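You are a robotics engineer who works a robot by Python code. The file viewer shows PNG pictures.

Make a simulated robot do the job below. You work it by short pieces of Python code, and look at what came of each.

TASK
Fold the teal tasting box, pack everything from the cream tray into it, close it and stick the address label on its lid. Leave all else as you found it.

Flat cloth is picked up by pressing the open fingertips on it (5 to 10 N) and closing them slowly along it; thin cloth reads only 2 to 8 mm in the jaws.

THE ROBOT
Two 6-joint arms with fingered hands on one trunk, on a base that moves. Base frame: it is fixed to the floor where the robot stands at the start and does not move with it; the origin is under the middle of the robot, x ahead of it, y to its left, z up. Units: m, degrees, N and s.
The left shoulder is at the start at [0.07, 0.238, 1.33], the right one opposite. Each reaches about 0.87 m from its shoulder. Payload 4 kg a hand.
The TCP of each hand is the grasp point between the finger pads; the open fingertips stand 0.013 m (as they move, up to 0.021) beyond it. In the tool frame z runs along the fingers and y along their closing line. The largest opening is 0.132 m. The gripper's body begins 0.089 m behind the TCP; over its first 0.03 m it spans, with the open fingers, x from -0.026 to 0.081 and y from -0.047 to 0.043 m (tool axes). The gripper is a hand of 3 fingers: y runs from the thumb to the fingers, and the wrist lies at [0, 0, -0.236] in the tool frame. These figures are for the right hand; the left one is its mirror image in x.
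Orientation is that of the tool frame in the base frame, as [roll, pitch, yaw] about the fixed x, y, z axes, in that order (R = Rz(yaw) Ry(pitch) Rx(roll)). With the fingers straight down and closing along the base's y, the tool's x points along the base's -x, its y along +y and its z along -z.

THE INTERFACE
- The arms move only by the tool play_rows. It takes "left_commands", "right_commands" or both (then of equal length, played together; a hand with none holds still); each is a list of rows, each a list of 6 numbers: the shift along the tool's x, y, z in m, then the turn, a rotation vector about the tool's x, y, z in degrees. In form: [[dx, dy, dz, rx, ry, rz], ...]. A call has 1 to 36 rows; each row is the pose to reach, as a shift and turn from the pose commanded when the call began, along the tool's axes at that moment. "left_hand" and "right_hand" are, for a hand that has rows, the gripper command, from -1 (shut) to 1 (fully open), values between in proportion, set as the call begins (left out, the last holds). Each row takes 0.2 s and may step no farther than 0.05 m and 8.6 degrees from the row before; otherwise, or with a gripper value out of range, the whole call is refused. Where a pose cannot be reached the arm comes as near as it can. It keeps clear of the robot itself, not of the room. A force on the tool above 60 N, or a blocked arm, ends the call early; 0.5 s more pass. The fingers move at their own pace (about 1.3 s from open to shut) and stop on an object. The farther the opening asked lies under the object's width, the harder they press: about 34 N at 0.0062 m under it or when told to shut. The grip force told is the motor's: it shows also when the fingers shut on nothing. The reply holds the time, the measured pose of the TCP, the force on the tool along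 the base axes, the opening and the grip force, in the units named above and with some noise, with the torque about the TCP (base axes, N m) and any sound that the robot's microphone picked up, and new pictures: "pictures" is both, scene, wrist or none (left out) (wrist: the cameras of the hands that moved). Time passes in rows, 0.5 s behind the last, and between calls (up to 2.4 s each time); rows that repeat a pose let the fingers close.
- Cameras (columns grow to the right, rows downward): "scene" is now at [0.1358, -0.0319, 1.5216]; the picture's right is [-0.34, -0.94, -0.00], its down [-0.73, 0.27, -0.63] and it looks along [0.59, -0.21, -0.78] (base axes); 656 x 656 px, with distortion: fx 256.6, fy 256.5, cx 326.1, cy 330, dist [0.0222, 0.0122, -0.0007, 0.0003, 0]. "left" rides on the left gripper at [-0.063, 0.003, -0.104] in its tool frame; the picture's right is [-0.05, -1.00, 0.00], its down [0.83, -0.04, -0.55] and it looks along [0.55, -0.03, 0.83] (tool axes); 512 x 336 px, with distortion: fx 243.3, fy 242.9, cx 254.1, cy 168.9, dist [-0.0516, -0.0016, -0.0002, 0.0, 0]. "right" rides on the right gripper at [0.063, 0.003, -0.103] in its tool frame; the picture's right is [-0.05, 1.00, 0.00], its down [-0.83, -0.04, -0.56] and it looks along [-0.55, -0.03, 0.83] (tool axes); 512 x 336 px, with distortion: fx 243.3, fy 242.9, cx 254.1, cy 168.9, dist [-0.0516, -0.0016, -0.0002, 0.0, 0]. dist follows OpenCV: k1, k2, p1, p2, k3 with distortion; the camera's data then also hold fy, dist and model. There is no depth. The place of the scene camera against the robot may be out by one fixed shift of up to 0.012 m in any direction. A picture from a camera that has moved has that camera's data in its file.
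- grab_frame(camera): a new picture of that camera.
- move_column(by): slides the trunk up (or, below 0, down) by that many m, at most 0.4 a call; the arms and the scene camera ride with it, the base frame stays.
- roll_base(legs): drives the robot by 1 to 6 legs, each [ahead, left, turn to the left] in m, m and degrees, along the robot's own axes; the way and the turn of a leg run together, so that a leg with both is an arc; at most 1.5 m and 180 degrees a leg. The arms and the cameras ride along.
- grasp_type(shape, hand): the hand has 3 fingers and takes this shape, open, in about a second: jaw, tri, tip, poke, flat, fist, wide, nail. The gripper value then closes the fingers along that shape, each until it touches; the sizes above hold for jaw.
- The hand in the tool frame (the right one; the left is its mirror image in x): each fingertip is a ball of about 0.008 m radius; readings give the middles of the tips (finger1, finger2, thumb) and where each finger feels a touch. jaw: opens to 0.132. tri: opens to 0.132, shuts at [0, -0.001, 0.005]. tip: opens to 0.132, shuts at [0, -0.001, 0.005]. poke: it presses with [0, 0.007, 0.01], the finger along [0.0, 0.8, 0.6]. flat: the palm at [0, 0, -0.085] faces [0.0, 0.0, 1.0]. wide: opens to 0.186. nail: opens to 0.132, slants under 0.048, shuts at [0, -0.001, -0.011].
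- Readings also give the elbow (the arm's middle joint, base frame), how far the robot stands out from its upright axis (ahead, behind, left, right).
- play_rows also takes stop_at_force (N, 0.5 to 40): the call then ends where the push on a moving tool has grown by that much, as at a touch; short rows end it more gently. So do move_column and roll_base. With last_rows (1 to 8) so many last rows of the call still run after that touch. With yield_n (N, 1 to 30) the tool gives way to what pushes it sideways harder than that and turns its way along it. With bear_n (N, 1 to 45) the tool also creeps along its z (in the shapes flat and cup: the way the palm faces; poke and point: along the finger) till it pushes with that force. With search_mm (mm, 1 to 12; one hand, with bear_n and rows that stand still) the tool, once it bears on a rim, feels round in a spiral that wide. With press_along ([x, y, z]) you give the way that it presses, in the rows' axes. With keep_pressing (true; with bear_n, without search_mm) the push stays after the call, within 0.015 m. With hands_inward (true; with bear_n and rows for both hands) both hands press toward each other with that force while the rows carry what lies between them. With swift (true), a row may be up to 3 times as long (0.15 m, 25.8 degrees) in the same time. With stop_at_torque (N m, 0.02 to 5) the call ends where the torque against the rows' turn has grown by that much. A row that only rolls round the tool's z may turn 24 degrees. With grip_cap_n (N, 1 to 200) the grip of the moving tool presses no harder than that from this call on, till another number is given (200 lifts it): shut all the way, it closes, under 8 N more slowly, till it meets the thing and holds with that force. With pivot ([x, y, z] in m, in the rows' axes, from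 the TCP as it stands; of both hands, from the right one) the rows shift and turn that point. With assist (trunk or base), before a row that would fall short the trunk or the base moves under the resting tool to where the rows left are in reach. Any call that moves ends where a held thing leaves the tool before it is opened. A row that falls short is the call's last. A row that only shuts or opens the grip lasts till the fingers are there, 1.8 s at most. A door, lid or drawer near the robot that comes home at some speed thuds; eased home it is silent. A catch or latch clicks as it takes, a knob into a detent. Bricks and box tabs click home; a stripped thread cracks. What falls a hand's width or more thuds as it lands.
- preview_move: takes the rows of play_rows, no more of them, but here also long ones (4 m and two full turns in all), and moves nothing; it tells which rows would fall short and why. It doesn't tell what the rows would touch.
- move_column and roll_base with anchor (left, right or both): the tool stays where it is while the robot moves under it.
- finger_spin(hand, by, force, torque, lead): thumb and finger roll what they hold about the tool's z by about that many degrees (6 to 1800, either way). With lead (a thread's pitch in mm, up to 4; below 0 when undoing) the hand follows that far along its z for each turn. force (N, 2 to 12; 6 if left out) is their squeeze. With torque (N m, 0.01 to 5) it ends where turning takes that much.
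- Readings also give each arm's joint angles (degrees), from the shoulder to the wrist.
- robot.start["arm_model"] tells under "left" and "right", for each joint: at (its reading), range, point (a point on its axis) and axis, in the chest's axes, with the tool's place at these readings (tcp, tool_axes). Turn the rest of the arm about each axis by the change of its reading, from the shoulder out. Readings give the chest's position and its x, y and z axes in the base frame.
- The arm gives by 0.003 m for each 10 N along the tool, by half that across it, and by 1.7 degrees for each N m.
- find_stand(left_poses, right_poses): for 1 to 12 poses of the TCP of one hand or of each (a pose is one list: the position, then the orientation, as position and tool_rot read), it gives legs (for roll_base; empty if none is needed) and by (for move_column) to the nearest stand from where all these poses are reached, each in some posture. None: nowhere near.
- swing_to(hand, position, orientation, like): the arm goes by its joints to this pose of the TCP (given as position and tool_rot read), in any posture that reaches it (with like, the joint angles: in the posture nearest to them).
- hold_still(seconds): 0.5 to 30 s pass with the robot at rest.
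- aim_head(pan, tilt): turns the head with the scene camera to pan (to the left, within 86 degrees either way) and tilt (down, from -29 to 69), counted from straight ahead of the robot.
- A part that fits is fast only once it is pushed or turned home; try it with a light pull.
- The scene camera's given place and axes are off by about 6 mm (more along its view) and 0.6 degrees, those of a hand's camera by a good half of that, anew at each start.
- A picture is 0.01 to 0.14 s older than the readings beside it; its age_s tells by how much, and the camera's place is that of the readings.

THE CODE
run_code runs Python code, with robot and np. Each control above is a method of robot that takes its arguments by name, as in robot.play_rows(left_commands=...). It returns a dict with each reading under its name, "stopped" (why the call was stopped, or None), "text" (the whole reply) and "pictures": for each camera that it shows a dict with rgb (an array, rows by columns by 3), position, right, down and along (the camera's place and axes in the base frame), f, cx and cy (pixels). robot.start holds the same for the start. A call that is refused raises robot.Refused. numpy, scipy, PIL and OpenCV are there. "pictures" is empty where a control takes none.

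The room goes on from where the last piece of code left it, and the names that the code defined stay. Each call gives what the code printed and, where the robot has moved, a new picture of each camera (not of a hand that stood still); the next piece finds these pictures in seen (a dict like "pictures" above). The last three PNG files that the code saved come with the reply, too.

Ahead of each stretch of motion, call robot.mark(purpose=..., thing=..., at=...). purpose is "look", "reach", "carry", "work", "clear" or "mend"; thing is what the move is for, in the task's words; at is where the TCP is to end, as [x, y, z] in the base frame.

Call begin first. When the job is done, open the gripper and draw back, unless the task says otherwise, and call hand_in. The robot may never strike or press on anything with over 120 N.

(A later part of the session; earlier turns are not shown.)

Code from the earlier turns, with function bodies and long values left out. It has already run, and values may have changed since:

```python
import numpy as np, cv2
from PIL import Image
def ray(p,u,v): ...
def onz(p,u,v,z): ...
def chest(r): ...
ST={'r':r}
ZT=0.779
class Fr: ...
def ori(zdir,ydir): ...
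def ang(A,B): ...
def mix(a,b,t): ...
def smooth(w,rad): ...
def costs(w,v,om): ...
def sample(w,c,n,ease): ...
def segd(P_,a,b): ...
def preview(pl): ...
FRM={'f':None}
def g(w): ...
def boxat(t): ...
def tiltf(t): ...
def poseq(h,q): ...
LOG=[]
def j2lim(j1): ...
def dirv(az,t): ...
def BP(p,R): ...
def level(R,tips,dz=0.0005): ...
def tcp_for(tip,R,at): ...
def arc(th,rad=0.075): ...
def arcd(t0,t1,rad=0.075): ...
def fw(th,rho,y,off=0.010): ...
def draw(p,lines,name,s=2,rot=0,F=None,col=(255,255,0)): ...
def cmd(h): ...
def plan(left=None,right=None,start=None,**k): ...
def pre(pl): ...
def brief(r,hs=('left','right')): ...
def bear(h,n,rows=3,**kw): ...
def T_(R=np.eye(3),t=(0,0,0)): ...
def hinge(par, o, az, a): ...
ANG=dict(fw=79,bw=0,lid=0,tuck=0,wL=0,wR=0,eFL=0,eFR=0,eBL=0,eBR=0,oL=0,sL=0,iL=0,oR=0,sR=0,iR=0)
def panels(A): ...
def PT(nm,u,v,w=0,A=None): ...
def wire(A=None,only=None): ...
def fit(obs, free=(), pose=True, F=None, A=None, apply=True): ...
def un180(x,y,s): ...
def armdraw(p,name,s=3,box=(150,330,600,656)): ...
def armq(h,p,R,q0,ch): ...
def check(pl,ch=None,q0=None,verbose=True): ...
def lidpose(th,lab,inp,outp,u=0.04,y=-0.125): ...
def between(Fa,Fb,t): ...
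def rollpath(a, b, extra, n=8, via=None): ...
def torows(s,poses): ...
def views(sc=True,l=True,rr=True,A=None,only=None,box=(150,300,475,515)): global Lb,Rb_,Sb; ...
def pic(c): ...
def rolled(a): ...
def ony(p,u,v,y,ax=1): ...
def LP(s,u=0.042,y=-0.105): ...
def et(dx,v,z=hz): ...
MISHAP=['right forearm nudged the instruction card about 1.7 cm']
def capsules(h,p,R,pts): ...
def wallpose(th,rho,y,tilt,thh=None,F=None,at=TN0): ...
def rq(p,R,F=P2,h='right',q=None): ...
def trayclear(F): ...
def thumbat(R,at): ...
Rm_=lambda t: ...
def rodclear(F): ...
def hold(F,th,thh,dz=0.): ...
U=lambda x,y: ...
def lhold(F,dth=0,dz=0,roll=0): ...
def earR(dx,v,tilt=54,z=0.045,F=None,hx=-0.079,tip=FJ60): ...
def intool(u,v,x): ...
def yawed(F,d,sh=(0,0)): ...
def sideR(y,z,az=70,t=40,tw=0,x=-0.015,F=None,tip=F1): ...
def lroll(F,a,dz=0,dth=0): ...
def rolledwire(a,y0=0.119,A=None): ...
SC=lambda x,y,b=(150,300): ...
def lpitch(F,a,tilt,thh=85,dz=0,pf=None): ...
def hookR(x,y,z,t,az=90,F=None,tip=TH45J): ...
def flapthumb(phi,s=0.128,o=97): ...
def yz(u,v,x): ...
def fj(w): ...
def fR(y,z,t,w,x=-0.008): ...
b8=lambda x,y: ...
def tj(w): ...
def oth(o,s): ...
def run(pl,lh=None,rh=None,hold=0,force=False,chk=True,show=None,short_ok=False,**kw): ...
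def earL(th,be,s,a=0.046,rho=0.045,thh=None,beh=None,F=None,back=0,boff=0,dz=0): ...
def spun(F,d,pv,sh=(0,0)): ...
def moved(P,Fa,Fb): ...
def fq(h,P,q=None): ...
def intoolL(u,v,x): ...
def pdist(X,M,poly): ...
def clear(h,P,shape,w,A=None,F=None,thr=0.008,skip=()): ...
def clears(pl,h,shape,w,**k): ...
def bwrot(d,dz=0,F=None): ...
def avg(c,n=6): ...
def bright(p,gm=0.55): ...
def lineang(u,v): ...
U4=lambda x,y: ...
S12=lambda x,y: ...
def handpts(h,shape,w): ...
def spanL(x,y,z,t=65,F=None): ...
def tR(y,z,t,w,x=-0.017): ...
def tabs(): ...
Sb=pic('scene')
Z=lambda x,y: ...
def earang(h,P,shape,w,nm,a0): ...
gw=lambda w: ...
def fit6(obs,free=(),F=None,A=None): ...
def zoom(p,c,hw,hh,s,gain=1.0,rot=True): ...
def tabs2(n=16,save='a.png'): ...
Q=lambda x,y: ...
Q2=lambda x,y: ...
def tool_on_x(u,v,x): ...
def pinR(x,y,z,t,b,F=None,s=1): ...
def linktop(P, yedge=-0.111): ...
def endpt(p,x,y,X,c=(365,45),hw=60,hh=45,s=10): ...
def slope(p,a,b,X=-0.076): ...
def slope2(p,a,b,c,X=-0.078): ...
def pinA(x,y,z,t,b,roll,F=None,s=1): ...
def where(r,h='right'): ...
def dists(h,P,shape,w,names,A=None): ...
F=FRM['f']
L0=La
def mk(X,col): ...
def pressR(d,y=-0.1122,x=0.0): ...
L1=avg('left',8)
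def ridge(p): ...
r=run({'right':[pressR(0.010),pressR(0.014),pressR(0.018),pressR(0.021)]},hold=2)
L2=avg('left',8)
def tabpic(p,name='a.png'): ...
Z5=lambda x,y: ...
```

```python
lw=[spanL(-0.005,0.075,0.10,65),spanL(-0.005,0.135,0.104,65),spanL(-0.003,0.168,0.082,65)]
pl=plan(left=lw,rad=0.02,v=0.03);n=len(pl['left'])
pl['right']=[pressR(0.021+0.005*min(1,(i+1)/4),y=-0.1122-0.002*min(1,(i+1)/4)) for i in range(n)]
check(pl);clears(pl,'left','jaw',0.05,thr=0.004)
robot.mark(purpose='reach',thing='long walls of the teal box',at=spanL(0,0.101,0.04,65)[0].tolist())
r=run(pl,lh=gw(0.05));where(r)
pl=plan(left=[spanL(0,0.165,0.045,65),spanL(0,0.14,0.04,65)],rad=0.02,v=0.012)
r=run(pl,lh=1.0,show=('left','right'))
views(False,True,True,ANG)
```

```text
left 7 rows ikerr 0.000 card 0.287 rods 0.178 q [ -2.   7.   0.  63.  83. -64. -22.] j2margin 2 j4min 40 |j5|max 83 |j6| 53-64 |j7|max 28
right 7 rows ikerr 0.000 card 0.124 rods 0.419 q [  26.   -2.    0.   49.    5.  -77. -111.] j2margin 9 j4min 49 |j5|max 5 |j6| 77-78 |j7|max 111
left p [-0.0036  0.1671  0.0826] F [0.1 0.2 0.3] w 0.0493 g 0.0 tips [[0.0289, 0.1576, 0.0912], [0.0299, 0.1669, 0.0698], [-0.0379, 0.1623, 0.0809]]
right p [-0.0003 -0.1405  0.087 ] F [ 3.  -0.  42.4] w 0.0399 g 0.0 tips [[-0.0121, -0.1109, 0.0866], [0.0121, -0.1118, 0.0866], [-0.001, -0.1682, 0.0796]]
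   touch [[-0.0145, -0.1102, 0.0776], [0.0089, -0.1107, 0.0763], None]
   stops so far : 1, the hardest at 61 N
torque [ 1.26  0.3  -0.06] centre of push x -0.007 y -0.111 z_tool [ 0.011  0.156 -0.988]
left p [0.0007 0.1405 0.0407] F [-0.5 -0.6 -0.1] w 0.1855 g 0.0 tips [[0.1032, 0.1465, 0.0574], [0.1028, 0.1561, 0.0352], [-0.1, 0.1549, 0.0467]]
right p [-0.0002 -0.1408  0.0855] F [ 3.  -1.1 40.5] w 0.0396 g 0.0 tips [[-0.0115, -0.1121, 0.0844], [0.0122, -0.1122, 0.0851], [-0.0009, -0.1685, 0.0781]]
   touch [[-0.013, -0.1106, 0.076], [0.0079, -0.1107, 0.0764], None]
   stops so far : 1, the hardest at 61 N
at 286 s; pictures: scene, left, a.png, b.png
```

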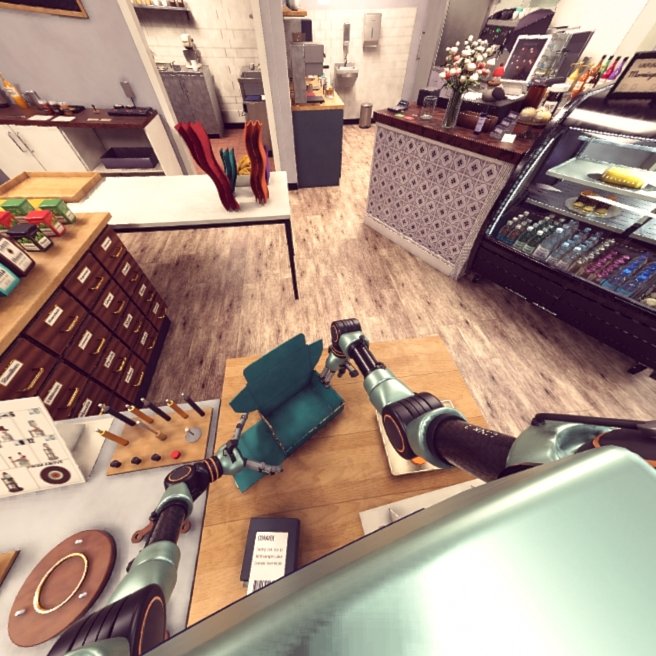

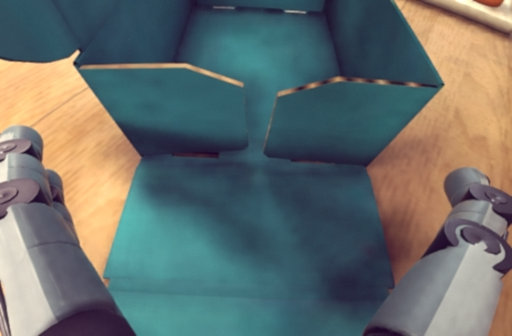

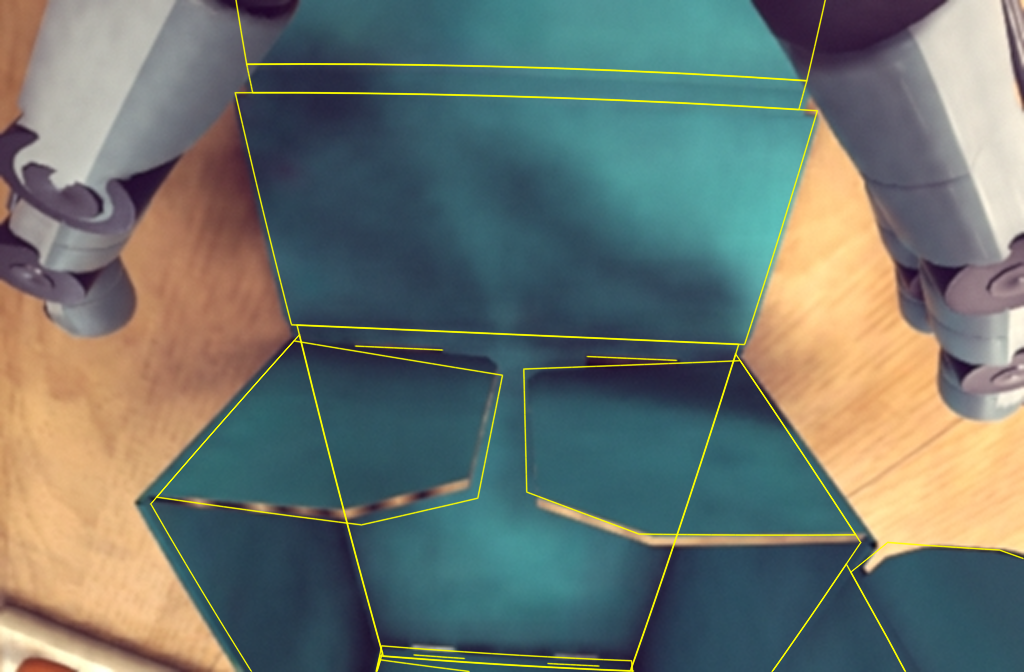

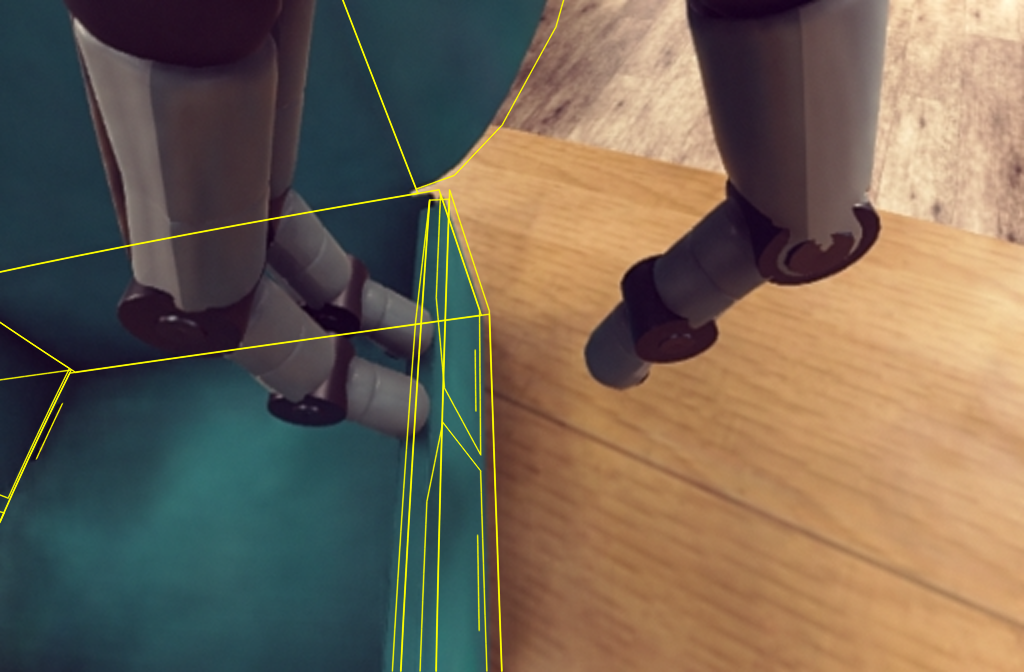

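```python
La=avg('left',8)
zoom(La,(256,20),90,20,7,2.0,rot=False).save('c.png')
obs=[(La,U(140,501),'fw',(.074,-.115)),(La,U(874,543),'bw',(.074,.115)),(La,U(235,93),'oL',(.074,.078)),(La,U(817,111),'oL',(.074,-.078)),(La,U(291,326),'oL',(0,.078)),(La,U(744,346),'oL',(0,-.078)),
(La,U(468,483),'eFL',(.073,.056)),(La,U(538,502),'eBL',(.073,-.056)),(La,U(345,514),'eFL',(.048,.069)),(La,U(650,541),'eBL',(.048,-.069))]
fit(obs,free=('fw','bw','eFL','eBL'),apply=False)
for uv in((432,649),(576,657)): print(F.inv(onz(La,*U(*uv),ZT+0.005)))
```

```text
shift [-0.0001 -0.0001] dyaw -0.0 {'fw': np.float64(84.9), 'bw': np.float64(85.3), 'eFL': np.float64(89.3), 'eBL': np.float64(94.1)} res px [0.6 0.8 0.2 0.1 0.6 0.6 0.1 1.  0.2 1.2] W [0.5168 0.0451] 32.5
[-0.0438 -0.1005  0.005 ]
[ 0.0408 -0.0997  0.005 ]
at 286 s; pictures: c.png
```

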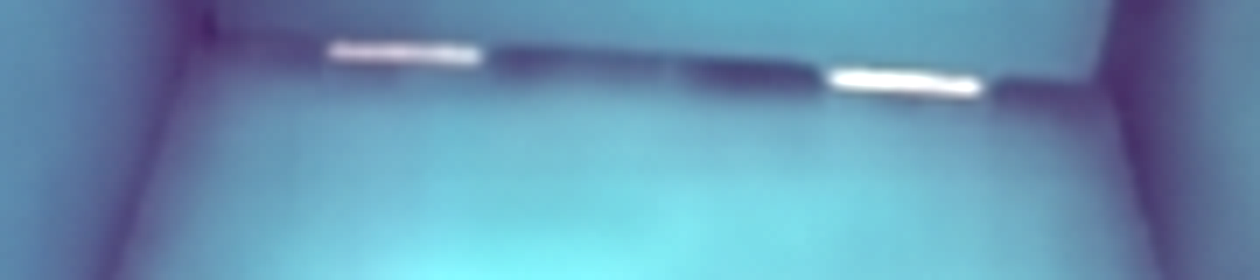

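```python
import re
def lg(i,k):
    m=re.search(r'^'+re.escape(k)+r': (.*)$',LOG[i],re.M);return m.group(1) if m else None
for i in range(len(LOG)-52,len(LOG)):
    print(lg(i,'time'),lg(i,'left_shape'),lg(i,'left_width'),lg(i,'left_finger_force'),lg(i,'left_touch'),'| R',lg(i,'right_width'),lg(i,'right_finger_force'),lg(i,'right_force'))
```

```text
191.9 nail 0.0018 30.1 [[-0.0122, 0.0076, -0.0119], [0.0113, 0.006, -0.0135], [0.0045, 0.0025, -0.0058]] | R 0.0466 0.1 [0.3, 1.1, 0.6]
195.2 wide 0.1857 0.1 None | R 0.0523 0.0 [0.7, -0.1, 0.5]
196.8 wide 0.1862 0.1 [[-0.0079, 0.058, -0.0553], -, [-0.0002, -0.0491, -0.0617]] | R 0.053 0.1 [0.5, -3.4, 1.1]
198.4 wide 0.1733 4.7 [[-0.0142, 0.0767, -0.0304], [0.0099, 0.0789, -0.0141], [-0.0027, -0.047, -0.0589]] | R 0.0519 0.0 [0.3, -3.0, 0.0]
199.5 wide 0.1713 4.7 [-, [0.0106, 0.0759, -0.0136], [-0.0029, -0.0483, -0.0575]] | R 0.0512 0.0 [-0.2, -2.6, -0.1]
200.6 wide 0.1705 4.5 [-, [0.011, 0.0738, -0.0168], [-0.0029, -0.0499, -0.0557]] | R 0.0524 0.2 [1.0, -2.4, -0.5]
202.1 wide 0.1679 4.9 [[-0.0132, 0.0714, -0.034], [0.01, 0.0714, -0.0226], [-0.0026, -0.055, -0.0512]] | R 0.026 3.3 [0.1, -3.2, 0.4]
204.3 wide 0.1611 5.1 [[-0.0131, 0.0699, -0.0333], [0.0096, 0.0706, -0.0217], [-0.0006, -0.0834, -0.0192]] | R 0.0159 27.5 [1.4, -4.0, 0.2]
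205.8 wide 0.1611 4.3 [[-0.0129, 0.07, -0.0331], [0.0101, 0.0705, -0.0221], [0.0, -0.082, -0.0195]] | R 0.0155 19.7 [-3.3, -5.3, 16.3]
206.8 wide 0.1611 5.2 [[-0.0133, 0.0698, -0.0326], [0.0097, 0.071, -0.0216], [-0.0009, -0.0824, -0.0181]] | R 0.0156 22.1 [-1.8, -6.8, 20.3]
208.3 wide 0.129 0.1 [[-0.0134, 0.0667, 0.0082], [0.0105, 0.0588, 0.0081], [-0.0024, -0.0673, 0.0073]] | R 0.015 21.9 [-1.2, -1.7, 6.2]
210.1 wide 0.1019 5.1 [[-0.0137, 0.052, 0.0083], -, [-0.0026, -0.0572, 0.0101]] | R 0.0133 21.5 [-0.3, -2.2, 6.9]
213.1 wide 0.0601 5.6 [[-0.0163, 0.0391, 0.0141], -, [-0.004, -0.0378, 0.009]] | R 0.0132 21.9 [-0.5, -1.4, 6.9]
215.7 wide 0.0681 0.0 [[-0.0118, 0.0632, -0.0263], -, [-0.0022, -0.07, -0.0464]] | R 0.0129 22.2 [-0.1, -1.4, 6.4]
217.0 wide 0.0672 0.1 [[-0.0119, 0.0639, -0.0333], -, [-0.0024, -0.0693, -0.0448]] | R 0.034 0.0 [0.5, 0.1, 0.0]
218.6 wide 0.0684 0.1 [[-0.0129, 0.0617, -0.0097], -, [-0.0016, -0.0491, 0.0127]] | R 0.0196 1.5 [0.4, 0.2, -0.4]
220.8 wide 0.0674 0.0 [[-0.0122, 0.0613, -0.0101], -, [-0.0054, -0.0476, 0.0138]] | R 0.0186 0.4 [-0.2, -1.0, 0.1]
223.1 wide 0.0687 0.0 None | R 0.0405 0.1 [-0.1, 0.5, 0.5]
224.9 wide 0.1855 0.1 None | R 0.0407 0.0 [0.3, 0.6, 0.2]
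226.9 wide 0.1569 9.1 [[-0.0122, 0.0738, -0.0156], [0.0112, 0.0757, -0.0037], [0.0001, -0.0809, -0.0067]] | R 0.0414 0.2 [1.3, -1.6, 0.4]
228.8 wide 0.1559 9.2 [[-0.0118, 0.0745, -0.0149], [0.011, 0.0754, -0.0042], [-0.0013, -0.0798, -0.0066]] | R 0.0144 26.2 [0.8, -5.1, 0.8]
230.0 wide 0.1562 9.4 [[-0.0117, 0.0734, -0.0149], [0.0112, 0.0751, -0.0041], [-0.0001, -0.0798, -0.0055]] | R 0.015 25.9 [-5.4, -8.6, 23.1]
231.8 wide 0.1574 9.0 [[-0.0118, 0.0743, -0.0158], [0.0105, 0.0739, -0.0039], [-0.0003, -0.0804, -0.007]] | R 0.0408 0.1 [-0.9, -0.1, 1.0]
232.7 wide 0.1574 9.2 [[-0.0119, 0.0737, -0.0143], [0.0106, 0.0745, -0.0043], [-0.0011, -0.0798, -0.0058]] | R 0.0408 0.1 [-0.5, -0.6, -1.4]
234.6 wide 0.1575 8.9 [[-0.0117, 0.0731, -0.0134], [0.0107, 0.0747, -0.0039], [-0.0015, -0.0812, -0.0055]] | R 0.0392 0.1 [-0.1, -0.3, 6.8]
236.5 wide 0.1562 9.0 [[-0.0129, 0.0734, -0.0142], [0.0104, 0.0741, -0.0024], [-0.0014, -0.0808, -0.0061]] | R 0.0417 0.1 [0.0, -1.4, 32.4]
239.4 wide 0.1556 8.9 [[-0.0126, 0.0712, -0.0142], [0.0113, 0.0732, -0.0028], [-0.0005, -0.0817, -0.0061]] | R 0.0411 0.1 [-0.7, 0.0, -0.5]
240.8 wide 0.1555 9.3 [[-0.0117, 0.0724, -0.013], [0.0112, 0.0736, -0.003], [-0.0002, -0.0823, -0.0055]] | R 0.0411 0.1 [-0.2, -0.5, 0.5]
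242.3 wide 0.1555 9.2 [[-0.012, 0.0718, -0.0132], [0.0105, 0.0733, -0.0027], [-0.0014, -0.0817, -0.0062]] | R 0.0122 0.1 [0.1, 0.2, 0.7]
244.5 wide 0.1563 9.4 [[-0.0123, 0.0728, -0.0135], [0.0103, 0.0737, -0.002], [-0.0013, -0.0803, -0.0063]] | R 0.0149 28.2 [1.2, -1.5, 35.0]
245.9 wide 0.1558 9.2 [[-0.0119, 0.0729, -0.0131], [0.011, 0.0727, -0.0024], [-0.0007, -0.081, -0.0053]] | R 0.0161 28.1 [-1.6, -1.6, 47.6]
247.4 wide 0.1559 9.0 [[-0.0121, 0.0735, -0.011], [0.0106, 0.0733, -0.0021], [-0.0001, -0.0808, -0.004]] | R 0.0157 16.5 [-1.3, -1.1, 47.2]
249.1 wide 0.1565 9.3 [[-0.0116, 0.0721, -0.0131], [0.011, 0.0729, -0.0019], [-0.0008, -0.0813, -0.0047]] | R 0.0143 2.3 [2.0, -2.3, -0.6]
250.8 wide 0.1565 9.0 [[-0.0121, 0.072, -0.0127], [0.0118, 0.0733, -0.002], [-0.0009, -0.082, -0.0049]] | R 0.016 0.5 [-0.6, -1.3, 15.7]
252.8 wide 0.1565 8.7 [[-0.0111, 0.0721, -0.0127], [0.011, 0.073, -0.0018], [-0.0008, -0.0819, -0.0047]] | R 0.0151 30.1 [-1.0, 1.9, 14.5]
253.9 wide 0.1565 9.2 [[-0.0116, 0.0728, -0.0126], [0.011, 0.0733, -0.0012], [-0.0001, -0.0823, -0.0057]] | R 0.0235 0.1 [-0.1, 0.2, 1.2]
255.4 wide 0.1564 9.0 [[-0.0121, 0.0721, -0.0138], [0.0109, 0.0728, -0.0018], [-0.0008, -0.0821, -0.004]] | R 0.0244 0.0 [0.1, -0.4, -0.2]
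258.4 wide 0.1564 9.3 [[-0.0122, 0.0721, -0.0133], [0.0099, 0.0728, -0.0018], [-0.0013, -0.0831, -0.004]] | R 0.0255 0.0 [0.3, -0.4, 0.2]
259.6 wide 0.1564 8.7 [[-0.0127, 0.0721, -0.0126], [0.0095, 0.0729, -0.0023], [-0.0005, -0.082, -0.0034]] | R 0.0255 0.3 [0.3, 0.9, 0.4]
261.1 wide 0.1564 9.1 [[-0.0118, 0.0725, -0.0137], [0.0109, 0.073, -0.0026], [-0.0008, -0.082, -0.0047]] | R 0.0059 7.1 [0.6, -0.9, 0.7]
262.9 wide 0.1558 9.3 [[-0.0124, 0.0727, -0.0121], [0.0106, 0.0724, -0.0018], [-0.0016, -0.0807, -0.0031]] | R 0.0051 6.7 [-1.6, 1.0, 10.7]
264.1 wide 0.1556 8.8 [[-0.0123, 0.0735, -0.0121], [0.0111, 0.0741, -0.0019], [-0.001, -0.0805, -0.0015]] | R 0.0053 6.7 [-11.0, -0.9, 35.3]
266.8 wide 0.164 6.5 None | R 0.0047 7.1 [0.2, -0.9, 1.0]
267.4 wide 0.1595 0.1 None | R 0.0046 7.0 [0.4, -0.4, 0.1]
269.0 wide 0.16 0.1 None | R 0.0066 7.3 [-7.0, 1.0, 33.6]
270.9 wide 0.1612 0.1 [[-0.0122, 0.0808, -0.0124], -, -] | R 0.0071 6.5 [4.9, -5.5, 20.6]
272.6 wide 0.1706 0.1 None | R 0.0301 0.1 [0.4, -0.6, 0.6]
277.7 wide 0.0508 0.1 None | R 0.0397 0.0 [-0.1, 0.4, -0.5]
279.1 wide 0.0827 0.0 None | R 0.0407 0.0 [1.5, -0.4, 10.5]
280.8 wide 0.0827 0.0 None | R 0.0417 0.0 [1.3, 0.3, 33.9]
283.3 wide 0.0493 0.0 None | R 0.0399 0.0 [2.8, 1.2, 42.4]
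285.7 wide 0.1855 0.0 None | R 0.0396 0.0 [3.2, 0.2, 40.5]
at 286 s; pictures: none, as the robot has not moved
```

```python
pl=plan(left=[spanL(0.004,0.101,0.04,65)],v=0.02)
r=run(pl,lh=gw(0.176))
robot.mark(purpose='work',thing='long walls of the teal box',at=pl['left'][-1][0].tolist())
r=run({'left':[cmd('left')]*3},lh=gw(0.160),show=('left','right'))
ANG.update({'fw':88.5,'bw':88.5,'eFL':89.3,'eBL':94.1})
views(False,True,True,ANG)
```

```text
left p [0.0039 0.1007 0.0408] F [-1.1  0.6  0.4] w 0.1788 g 9.1 tips [[0.1, 0.105, 0.0555], [0.1025, 0.1153, 0.0339], [-0.0944, 0.111, 0.0458]]
   touch [None, None, [-0.0848, 0.1144, 0.0495]]
   stops so far : 1, the hardest at 61 N
left p [0.0031 0.1037 0.0412] Fmean [-3.64  2.66  1.54] w 0.1671 g 8.9 tips [[0.0899, 0.1006, 0.0537], [0.089, 0.1114, 0.0309], [-0.0879, 0.1106, 0.0444]]
   touch [[0.0815, 0.116, 0.0609], None, [-0.0783, 0.1164, 0.0488]]
right p [-0.0003 -0.1406  0.0855] Fmean [ 3.9  -1.02 38.82] w 0.0398 g 0.0 tips [[-0.0124, -0.1126, 0.0851], [0.012, -0.1119, 0.085], [-0.001, -0.1683, 0.0782]]
   touch [[-0.0142, -0.1119, 0.0754], [0.0092, -0.1123, 0.0762], None]
   stops so far : 1, the hardest at 61 N
at 288 s; pictures: scene, left, a.png, b.png
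```

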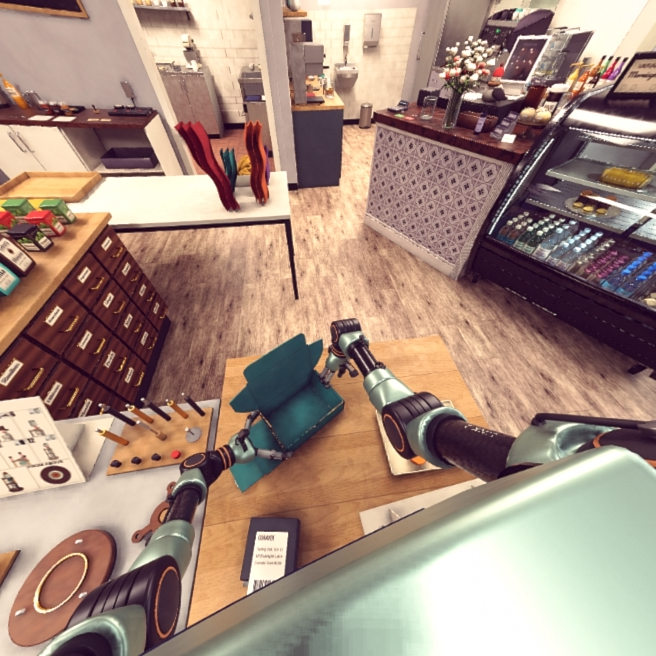

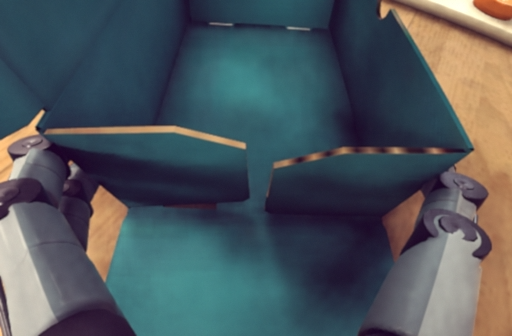

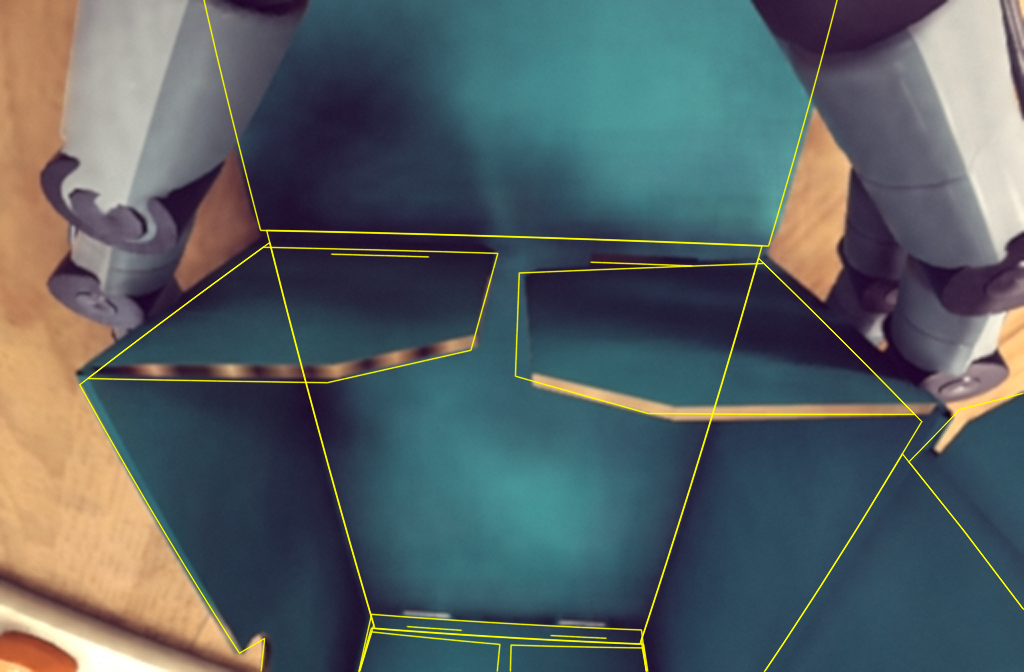

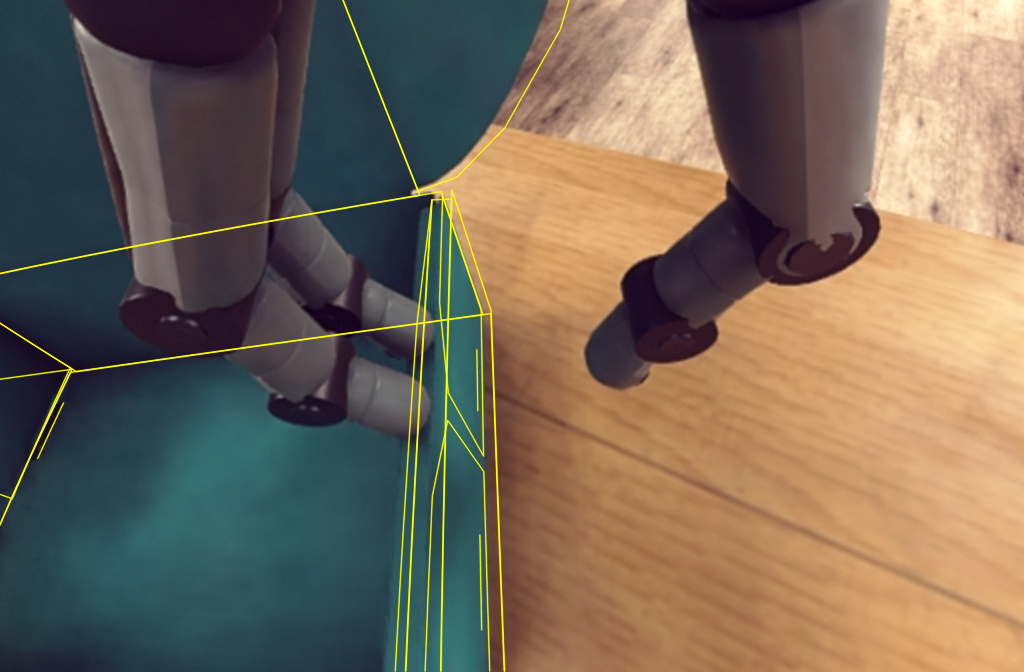

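```python
La=avg('left',8)
zoom(La,(256,165),256,60,2,1.8,rot=False).resize((1536,360),Image.LANCZOS).save('c.png')
def wallfit(La,fwc,bwc,eFt,eFk,eBt,eBk,b1,b2):
    obs=[(La,U(*fwc),'fw',(.074,-.115)),(La,U(*bwc),'bw',(.074,.115)),(La,U(*b1),'oL',(0,.078)),(La,U(*b2),'oL',(0,-.078)),
    (La,U(*eFt),'eFL',(.073,.056)),(La,U(*eBt),'eBL',(.073,-.056)),(La,U(*eFk),'eFL',(.048,.069)),(La,U(*eBk),'eBL',(.048,-.069))]
    fit(obs,free=('fw','bw','eFL','eBL'),apply=False)
wallfit(La,(83,372),(946,408),(476,340),(333,371),(532,380),(672,414),(262,232),(770,248))
```

```text
shift [0.0005 0.0018] dyaw 0.0 {'fw': np.float64(89.2), 'bw': np.float64(85.9), 'eFL': np.float64(89.0), 'eBL': np.float64(94.2)} res px [2.9 2.8 3.5 3.8 0.5 0.7 0.6 0.4] W [0.5163 0.047 ] 32.6
at 288 s; pictures: c.png
```

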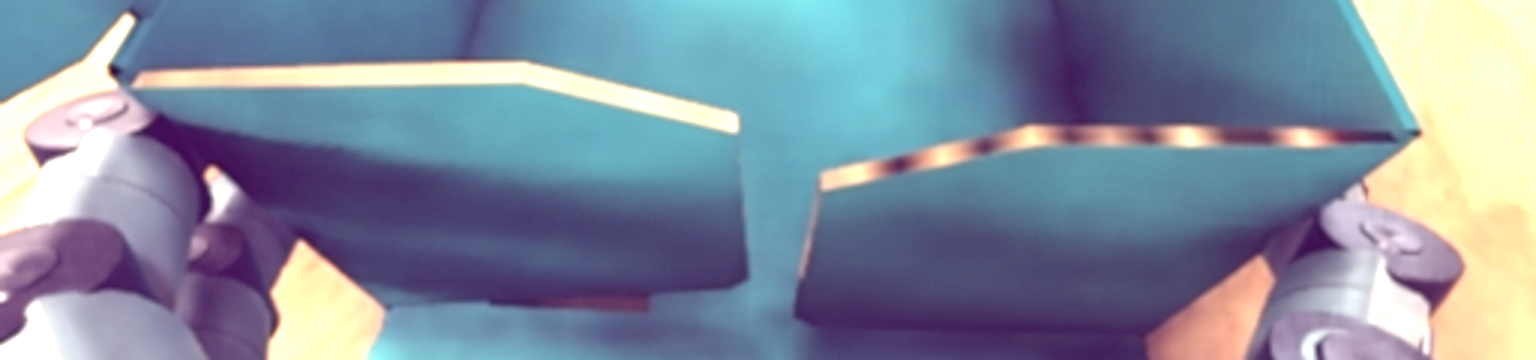

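```python
r=run({'left':[spanL(0.0015,0.1025,0.0405,65),spanL(0.0005,0.1025,0.0405,65)]},lh=gw(0.166),hold=1)
robot.mark(purpose='reach',thing='right inner side wall of the teal box',at=tR(-0.142,0.088,7,0.05,0)[0].tolist())
rw=[pressR(0.012,y=-0.1135),pressR(0.0),pressR(-0.008),fR(-0.095,0.101,7,0.04,0.0),fR(-0.08,0.097,7,0.04,0.0)]
r=run({'right':rw},show=('left','right'))
ANG.update({'sR':70,'iR':65})
views(True,True,True,ANG,box=(150,300,475,530))
```

```text
left p [0.002  0.1024 0.0416] F [ 0.2  1.4 -0.1] w 0.1675 g 5.4 tips [[0.0918, 0.1025, 0.0553], [0.0927, 0.1128, 0.0328], [-0.0892, 0.1094, 0.0445]]
   touch [[0.0809, 0.1143, 0.0621], None, [-0.079, 0.1159, 0.0485]]
   stops so far : 1, the hardest at 61 N
left p [0.0034 0.1009 0.0406] F [-0.  -0.3  1.6] w 0.1622 g 0.7 tips [[0.0929, 0.1013, 0.0538], [0.0941, 0.1104, 0.0323], [-0.0865, 0.1057, 0.0423]]
   touch [[0.0813, 0.1123, 0.0603], None, [-0.0768, 0.1126, 0.0468]]
right p [-0.0024 -0.108   0.0972] F [ 0.3 -0.1 -0.1] w 0.0401 g 0.1 tips [[-0.0144, -0.08, 0.0962], [0.01, -0.0794, 0.0957], [-0.0032, -0.136, 0.0907]]
   stops so far : 1, the hardest at 61 N
at 291 s; pictures: scene, right, left, a.png, b.png, c.png
```

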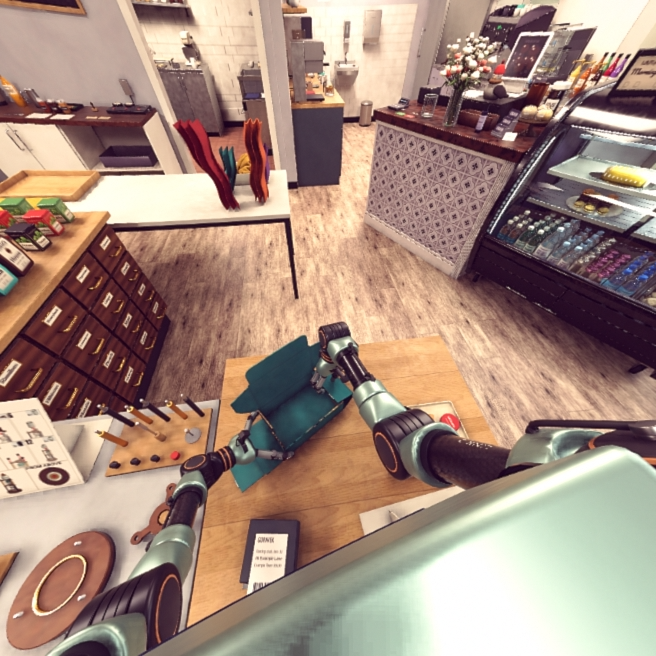

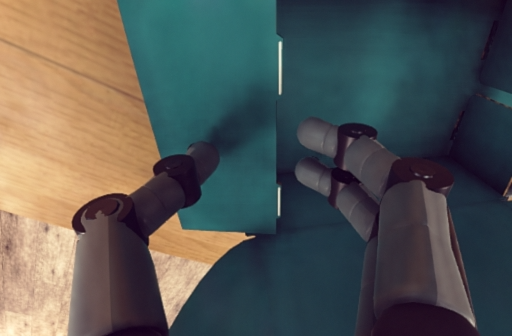

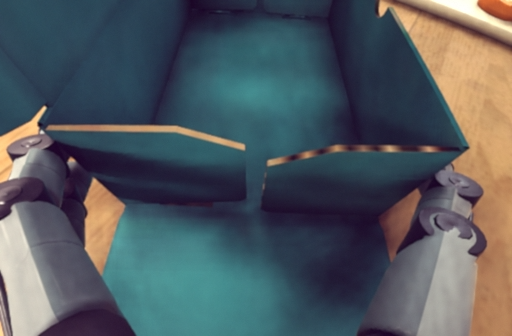

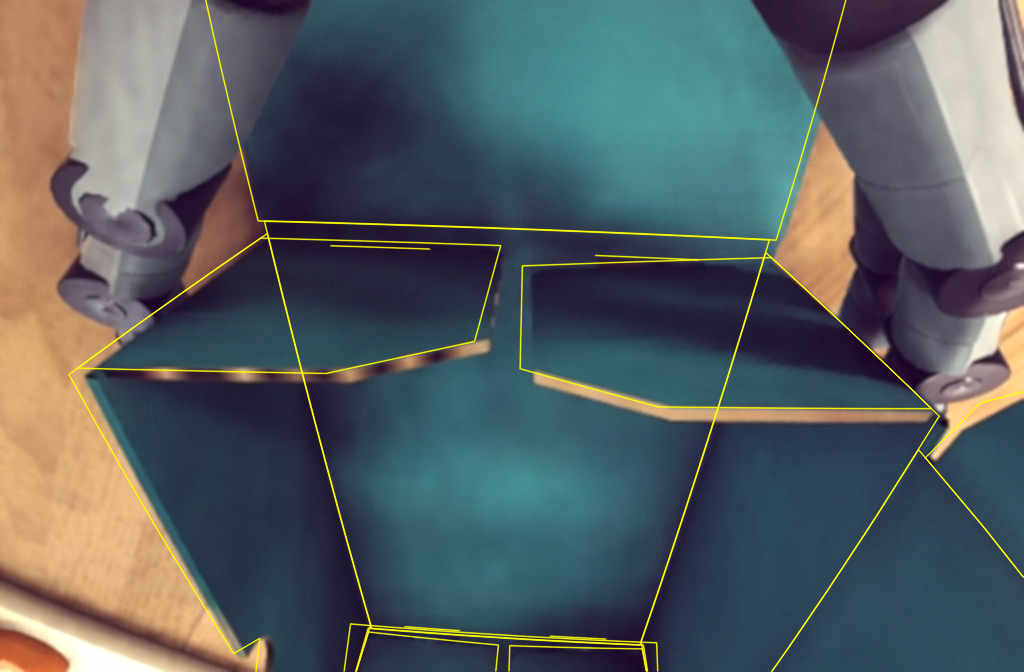

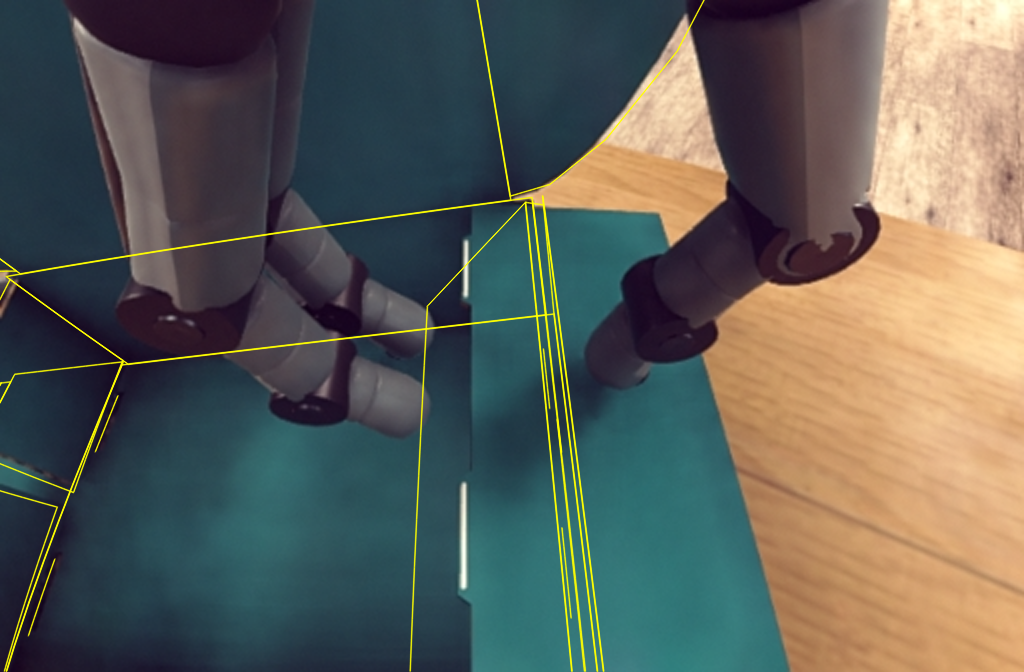

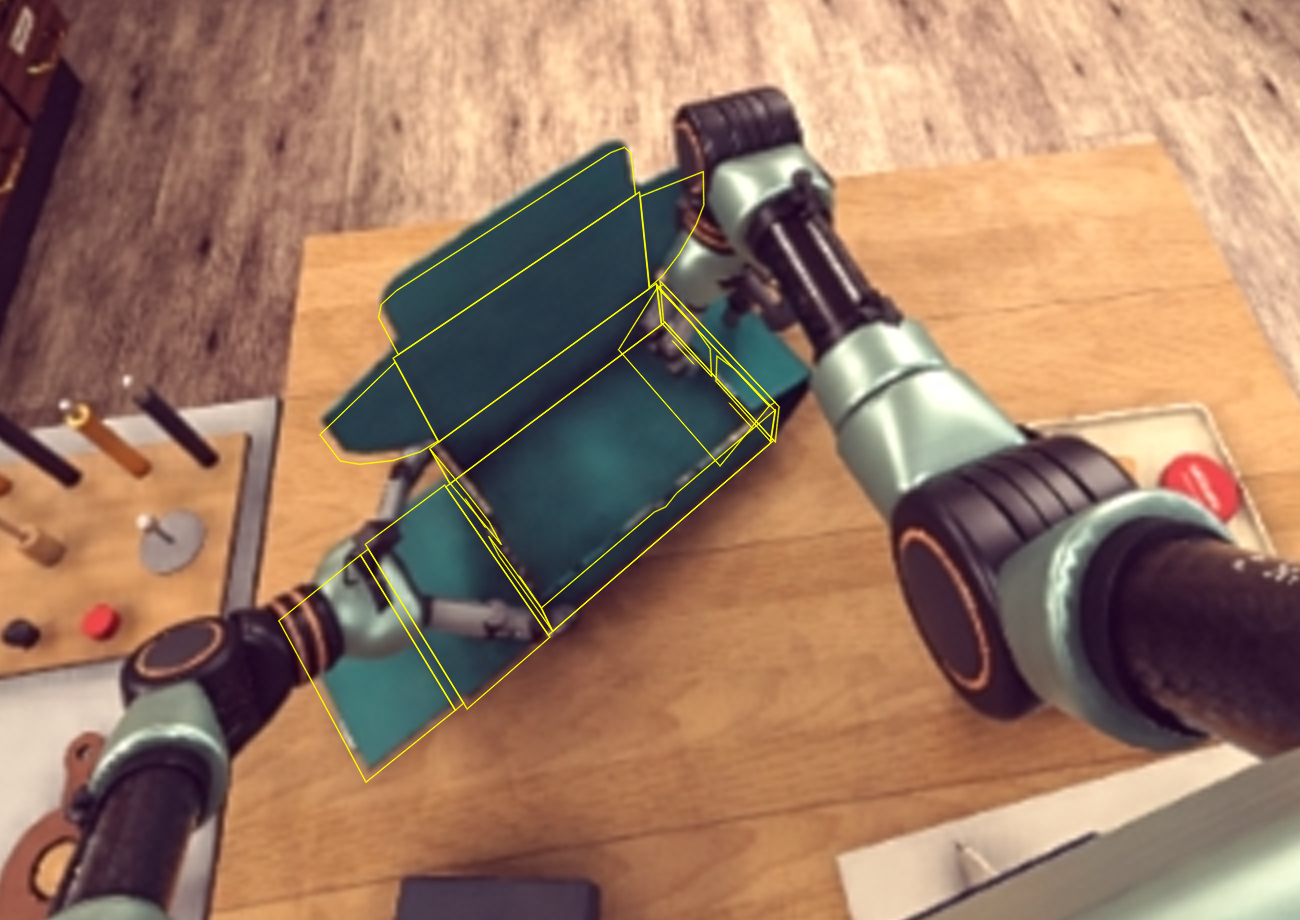

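```python
La=avg('left',8);Ra=avg('right',4)
zoom(La,(256,20),90,20,7,2.4,rot=False).save('c.png')
wallfit(La,(95,378),(942,422),(489,346),(350,377),(534,378),(668,415),(262,228),(775,245))
print(PT('iR',0,.073),PT('iR',0.071,.07))
A=dict(ANG);A.update({'oR':50,'sR':60,'iR':70})
cR=lambda x,y:(U(x,y)[0]-6.0,U(x,y)[1])
obs=[(Ra,cR(660,213),'iR',(0,.073)),(Ra,cR(471,208),'iR',(.071,.07)),(Ra,cR(463,483),'iR',(.073,-.028)),(Ra,cR(463,588),'iR',(.073,-.053)),(Ra,cR(466,240),'iR',(.073,.053)),(Ra,cR(466,297),'iR',(.073,.028)),(Sb,SC(808,375),'iR',(0,-.073)),
(La,U(262,228),'oL',(0,.078)),(La,U(775,245),'oL',(0,-.078)),(Sb,SC(370,767),'iL',(.071,.07)),(Sb,SC(282,608),'iL',(.071,-.07))]
fit(obs,free=('oR','iR'),A=A,apply=False)
```

```text
shift [ 0.0006 -0.0015] dyaw -0.1 {'fw': np.float64(90.9), 'bw': np.float64(87.5), 'eFL': np.float64(90.2), 'eBL': np.float64(93.9)} res px [2.2 1.7 1.3 1.  1.3 2.9 0.8 0.5] W [0.5182 0.0443] 32.5
[ 0.073  -0.1124  0.0794] [ 0.07   -0.0622  0.0292]
shift [ 0.0006 -0.0022] dyaw -0.4 {'oR': np.float64(50.9), 'iR': np.float64(56.0)} res px [1.7 0.9 1.3 2.5 1.1 1.1 1.6 0.9 1.9 2.4 1.8] W [0.5185 0.0437] 32.1
at 291 s; pictures: c.png
```

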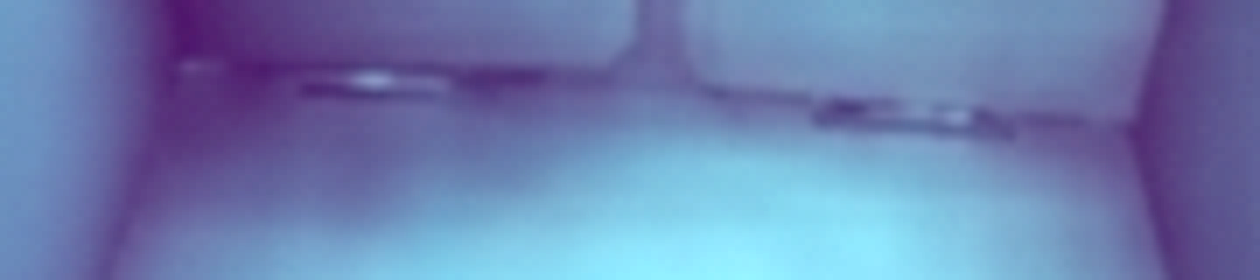

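```python
FRM['f']=F=Fr(F.p([0.0006,-0.0018,0]),F.yaw-0.2)
ANG.update({'oR':51,'sR':60,'iR':56,'fw':90.5,'bw':88})
def oth2(o,s): 
    t=np.radians(o);return -0.119-s*np.cos(t)-0.009*np.sin(t),0.003+s*np.sin(t)-0.009*np.cos(t)
w=0.06
rw=[tR(-0.165,0.092,18,w,0),tR(-0.186,0.075,30,w,0),tR(-0.184,0.05,40,w,0),tR(*oth2(51,0.062),41,w,0),tR(*oth2(70,0.062),34,w,0),tR(*oth2(88,0.058),24,w,0)]
pl=plan(right=rw,rad=0.01,v=0.02);check(pl)
for P in pl['right']:
    th=F.inv(P[0]+P[1]@tj(w));fi=F.inv(P[0]+P[1]@fj(w))
    o=51
    if th[2]<0.066:
        v=th[1:]-[-0.119,0.003];o=max(51,np.degrees(np.arctan2(v[1],-v[0])+np.arcsin(0.009/np.linalg.norm(v))))
    A=dict(ANG);A['oR']=o;print(th[1:].round(3),fi[1:].round(3),round(o),clear('right',P,'jaw',w,A=A))
```

```text
right 8 rows ikerr 0.025 card 0.119 rods 0.379 q [  30.    0.    0.   42.   23.  -82. -116.] j2margin 8 j4min 11 |j5|max 41 |j6| 75-87 |j7|max 134
[-0.153  0.091] [-0.078  0.105] 51 
[-0.168  0.089] [-0.095  0.114] 51 
[-0.182  0.078] [-0.113  0.113] 51 
[-0.185  0.06 ] [-0.122  0.104] 51 
[-0.169  0.047] [-0.11   0.097] 51 oR-th0t 2, sR-th0 4
[-0.153  0.055] [-0.09   0.099] 65 oR-th0t -1, sR-th0 4
[-0.137  0.06 ] [-0.068  0.095] 81 oR-th0t -1, sR-th0 7
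[-0.13   0.061] [-0.059  0.091] 88 eFR-th0t 6, eBR-th0t 6, oR-th0t -1, sR-th0 7
at 291 s; pictures: none, as the robot has not moved
```

```python
w=0.078;x=-0.02
rw=[tR(-0.168,0.092,15,w,x/2),tR(-0.187,0.075,24,w,x),tR(-0.185,0.049,31,w,x),tR(*oth2(51,0.062),32,w,x),tR(*oth2(70,0.062),27,w,x*.7),tR(*oth2(88,0.058),18,w,x*.3)]
pl=plan(right=rw,rad=0.008,v=0.016);check(pl)
for P in pl['right']:
    th=F.inv(P[0]+P[1]@tj(w));fi=F.inv(P[0]+P[1]@fj(w))
    o=51
    if th[2]<0.066:
        v=th[1:]-[-0.119,0.003];o=max(51,np.degrees(np.arctan2(v[1],-v[0])+np.arcsin(0.009/np.linalg.norm(v))))
    A=dict(ANG);A['oR']=o;print(th[1:].round(3),fi[1:].round(3),round(o),clear('right',P,'jaw',w,A=A))
print(pre(pl))
```

```text
right 9 rows ikerr 0.000 card 0.111 rods 0.374 q [  25.   -3.    0.   52.   14.  -83. -112.] j2margin 7 j4min 23 |j5|max 34 |j6| 79-89 |j7|max 127
[-0.16  0.09] [-0.066  0.106] 51 
[-0.171  0.089] [-0.08   0.115] 51 
[-0.183  0.079] [-0.094  0.113] 51 
[-0.186  0.061] [-0.102  0.104] 51 
[-0.176  0.047] [-0.094  0.096] 51 oR-th0t 7, sR-th0 7, iR-f10t 5
[-0.161  0.049] [-0.078  0.097] 56 oR-th0t -0, sR-th0 1, iR-th0 7
[-0.148  0.057] [-0.063  0.099] 70 oR-th0t -1, sR-th0 3
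[-0.136  0.06 ] [-0.047  0.093] 82 oR-th0t -1, sR-th0 5
[-0.13   0.061] [-0.039  0.089] 88 eFR-th0t 5, oR-th0t -1, sR-th0 6
[]
at 291 s; pictures: scene
```

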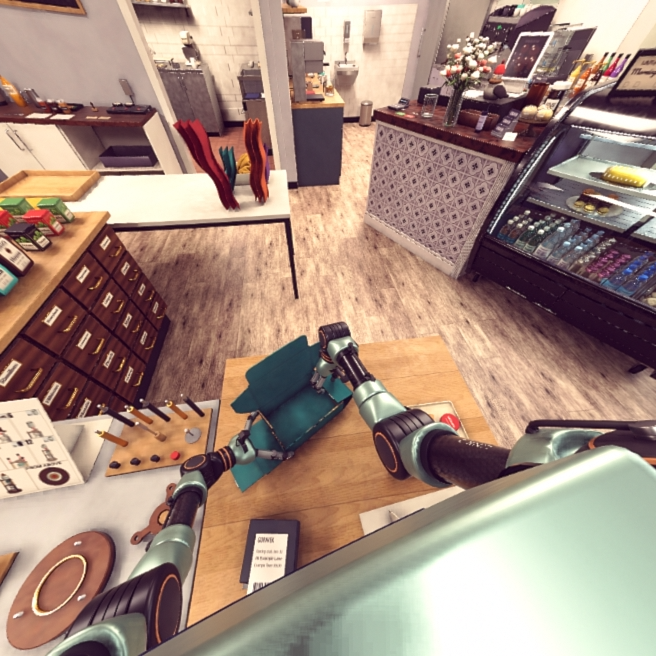

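```python
MISHAP.append('right side wall sprang open when the ridge was let go; rolled in again')
rw=[tR(-0.168,0.093,15,w,x/2),tR(-0.188,0.076,24,w,x),tR(-0.186,0.049,31,w,x),tR(*oth2(51,0.063),32,w,x),tR(*oth2(70,0.059),27,w,x*.7),tR(*oth2(89,0.054),18,w,x*.3)]
pl=plan(right=rw,rad=0.008,v=0.013)
robot.mark(purpose='work',thing='right side wall of the teal box',at=pl['right'][-1][0].tolist())
r=run(pl,rh=g(w),show=('left','right'),grip_cap_n=7)
ANG.update({'oR':89})
views(True,True,True,ANG,box=(150,300,475,530))
```

```text
left p [0.0026 0.1032 0.0403] F [-0.1  0.2 -0.7] w 0.1621 g 1.1 tips [[0.0942, 0.1039, 0.0541], [0.0933, 0.1131, 0.032], [-0.0872, 0.1075, 0.042]]
   touch [[0.082, 0.1163, 0.0608], None, [-0.0763, 0.1143, 0.0472]]
right p [-0.0066 -0.0848  0.0757] F [-0.4 -0.8 -0.3] w 0.0777 g 0.0 tips [[-0.019, -0.0381, 0.0855], [0.0056, -0.0388, 0.086], [-0.0067, -0.1305, 0.0569]]
   touch [None, None, [-0.0067, -0.1233, 0.0574]]
   stops so far : 1, the hardest at 61 N
at 294 s; pictures: scene, right, a.png, b.png, c.png
```

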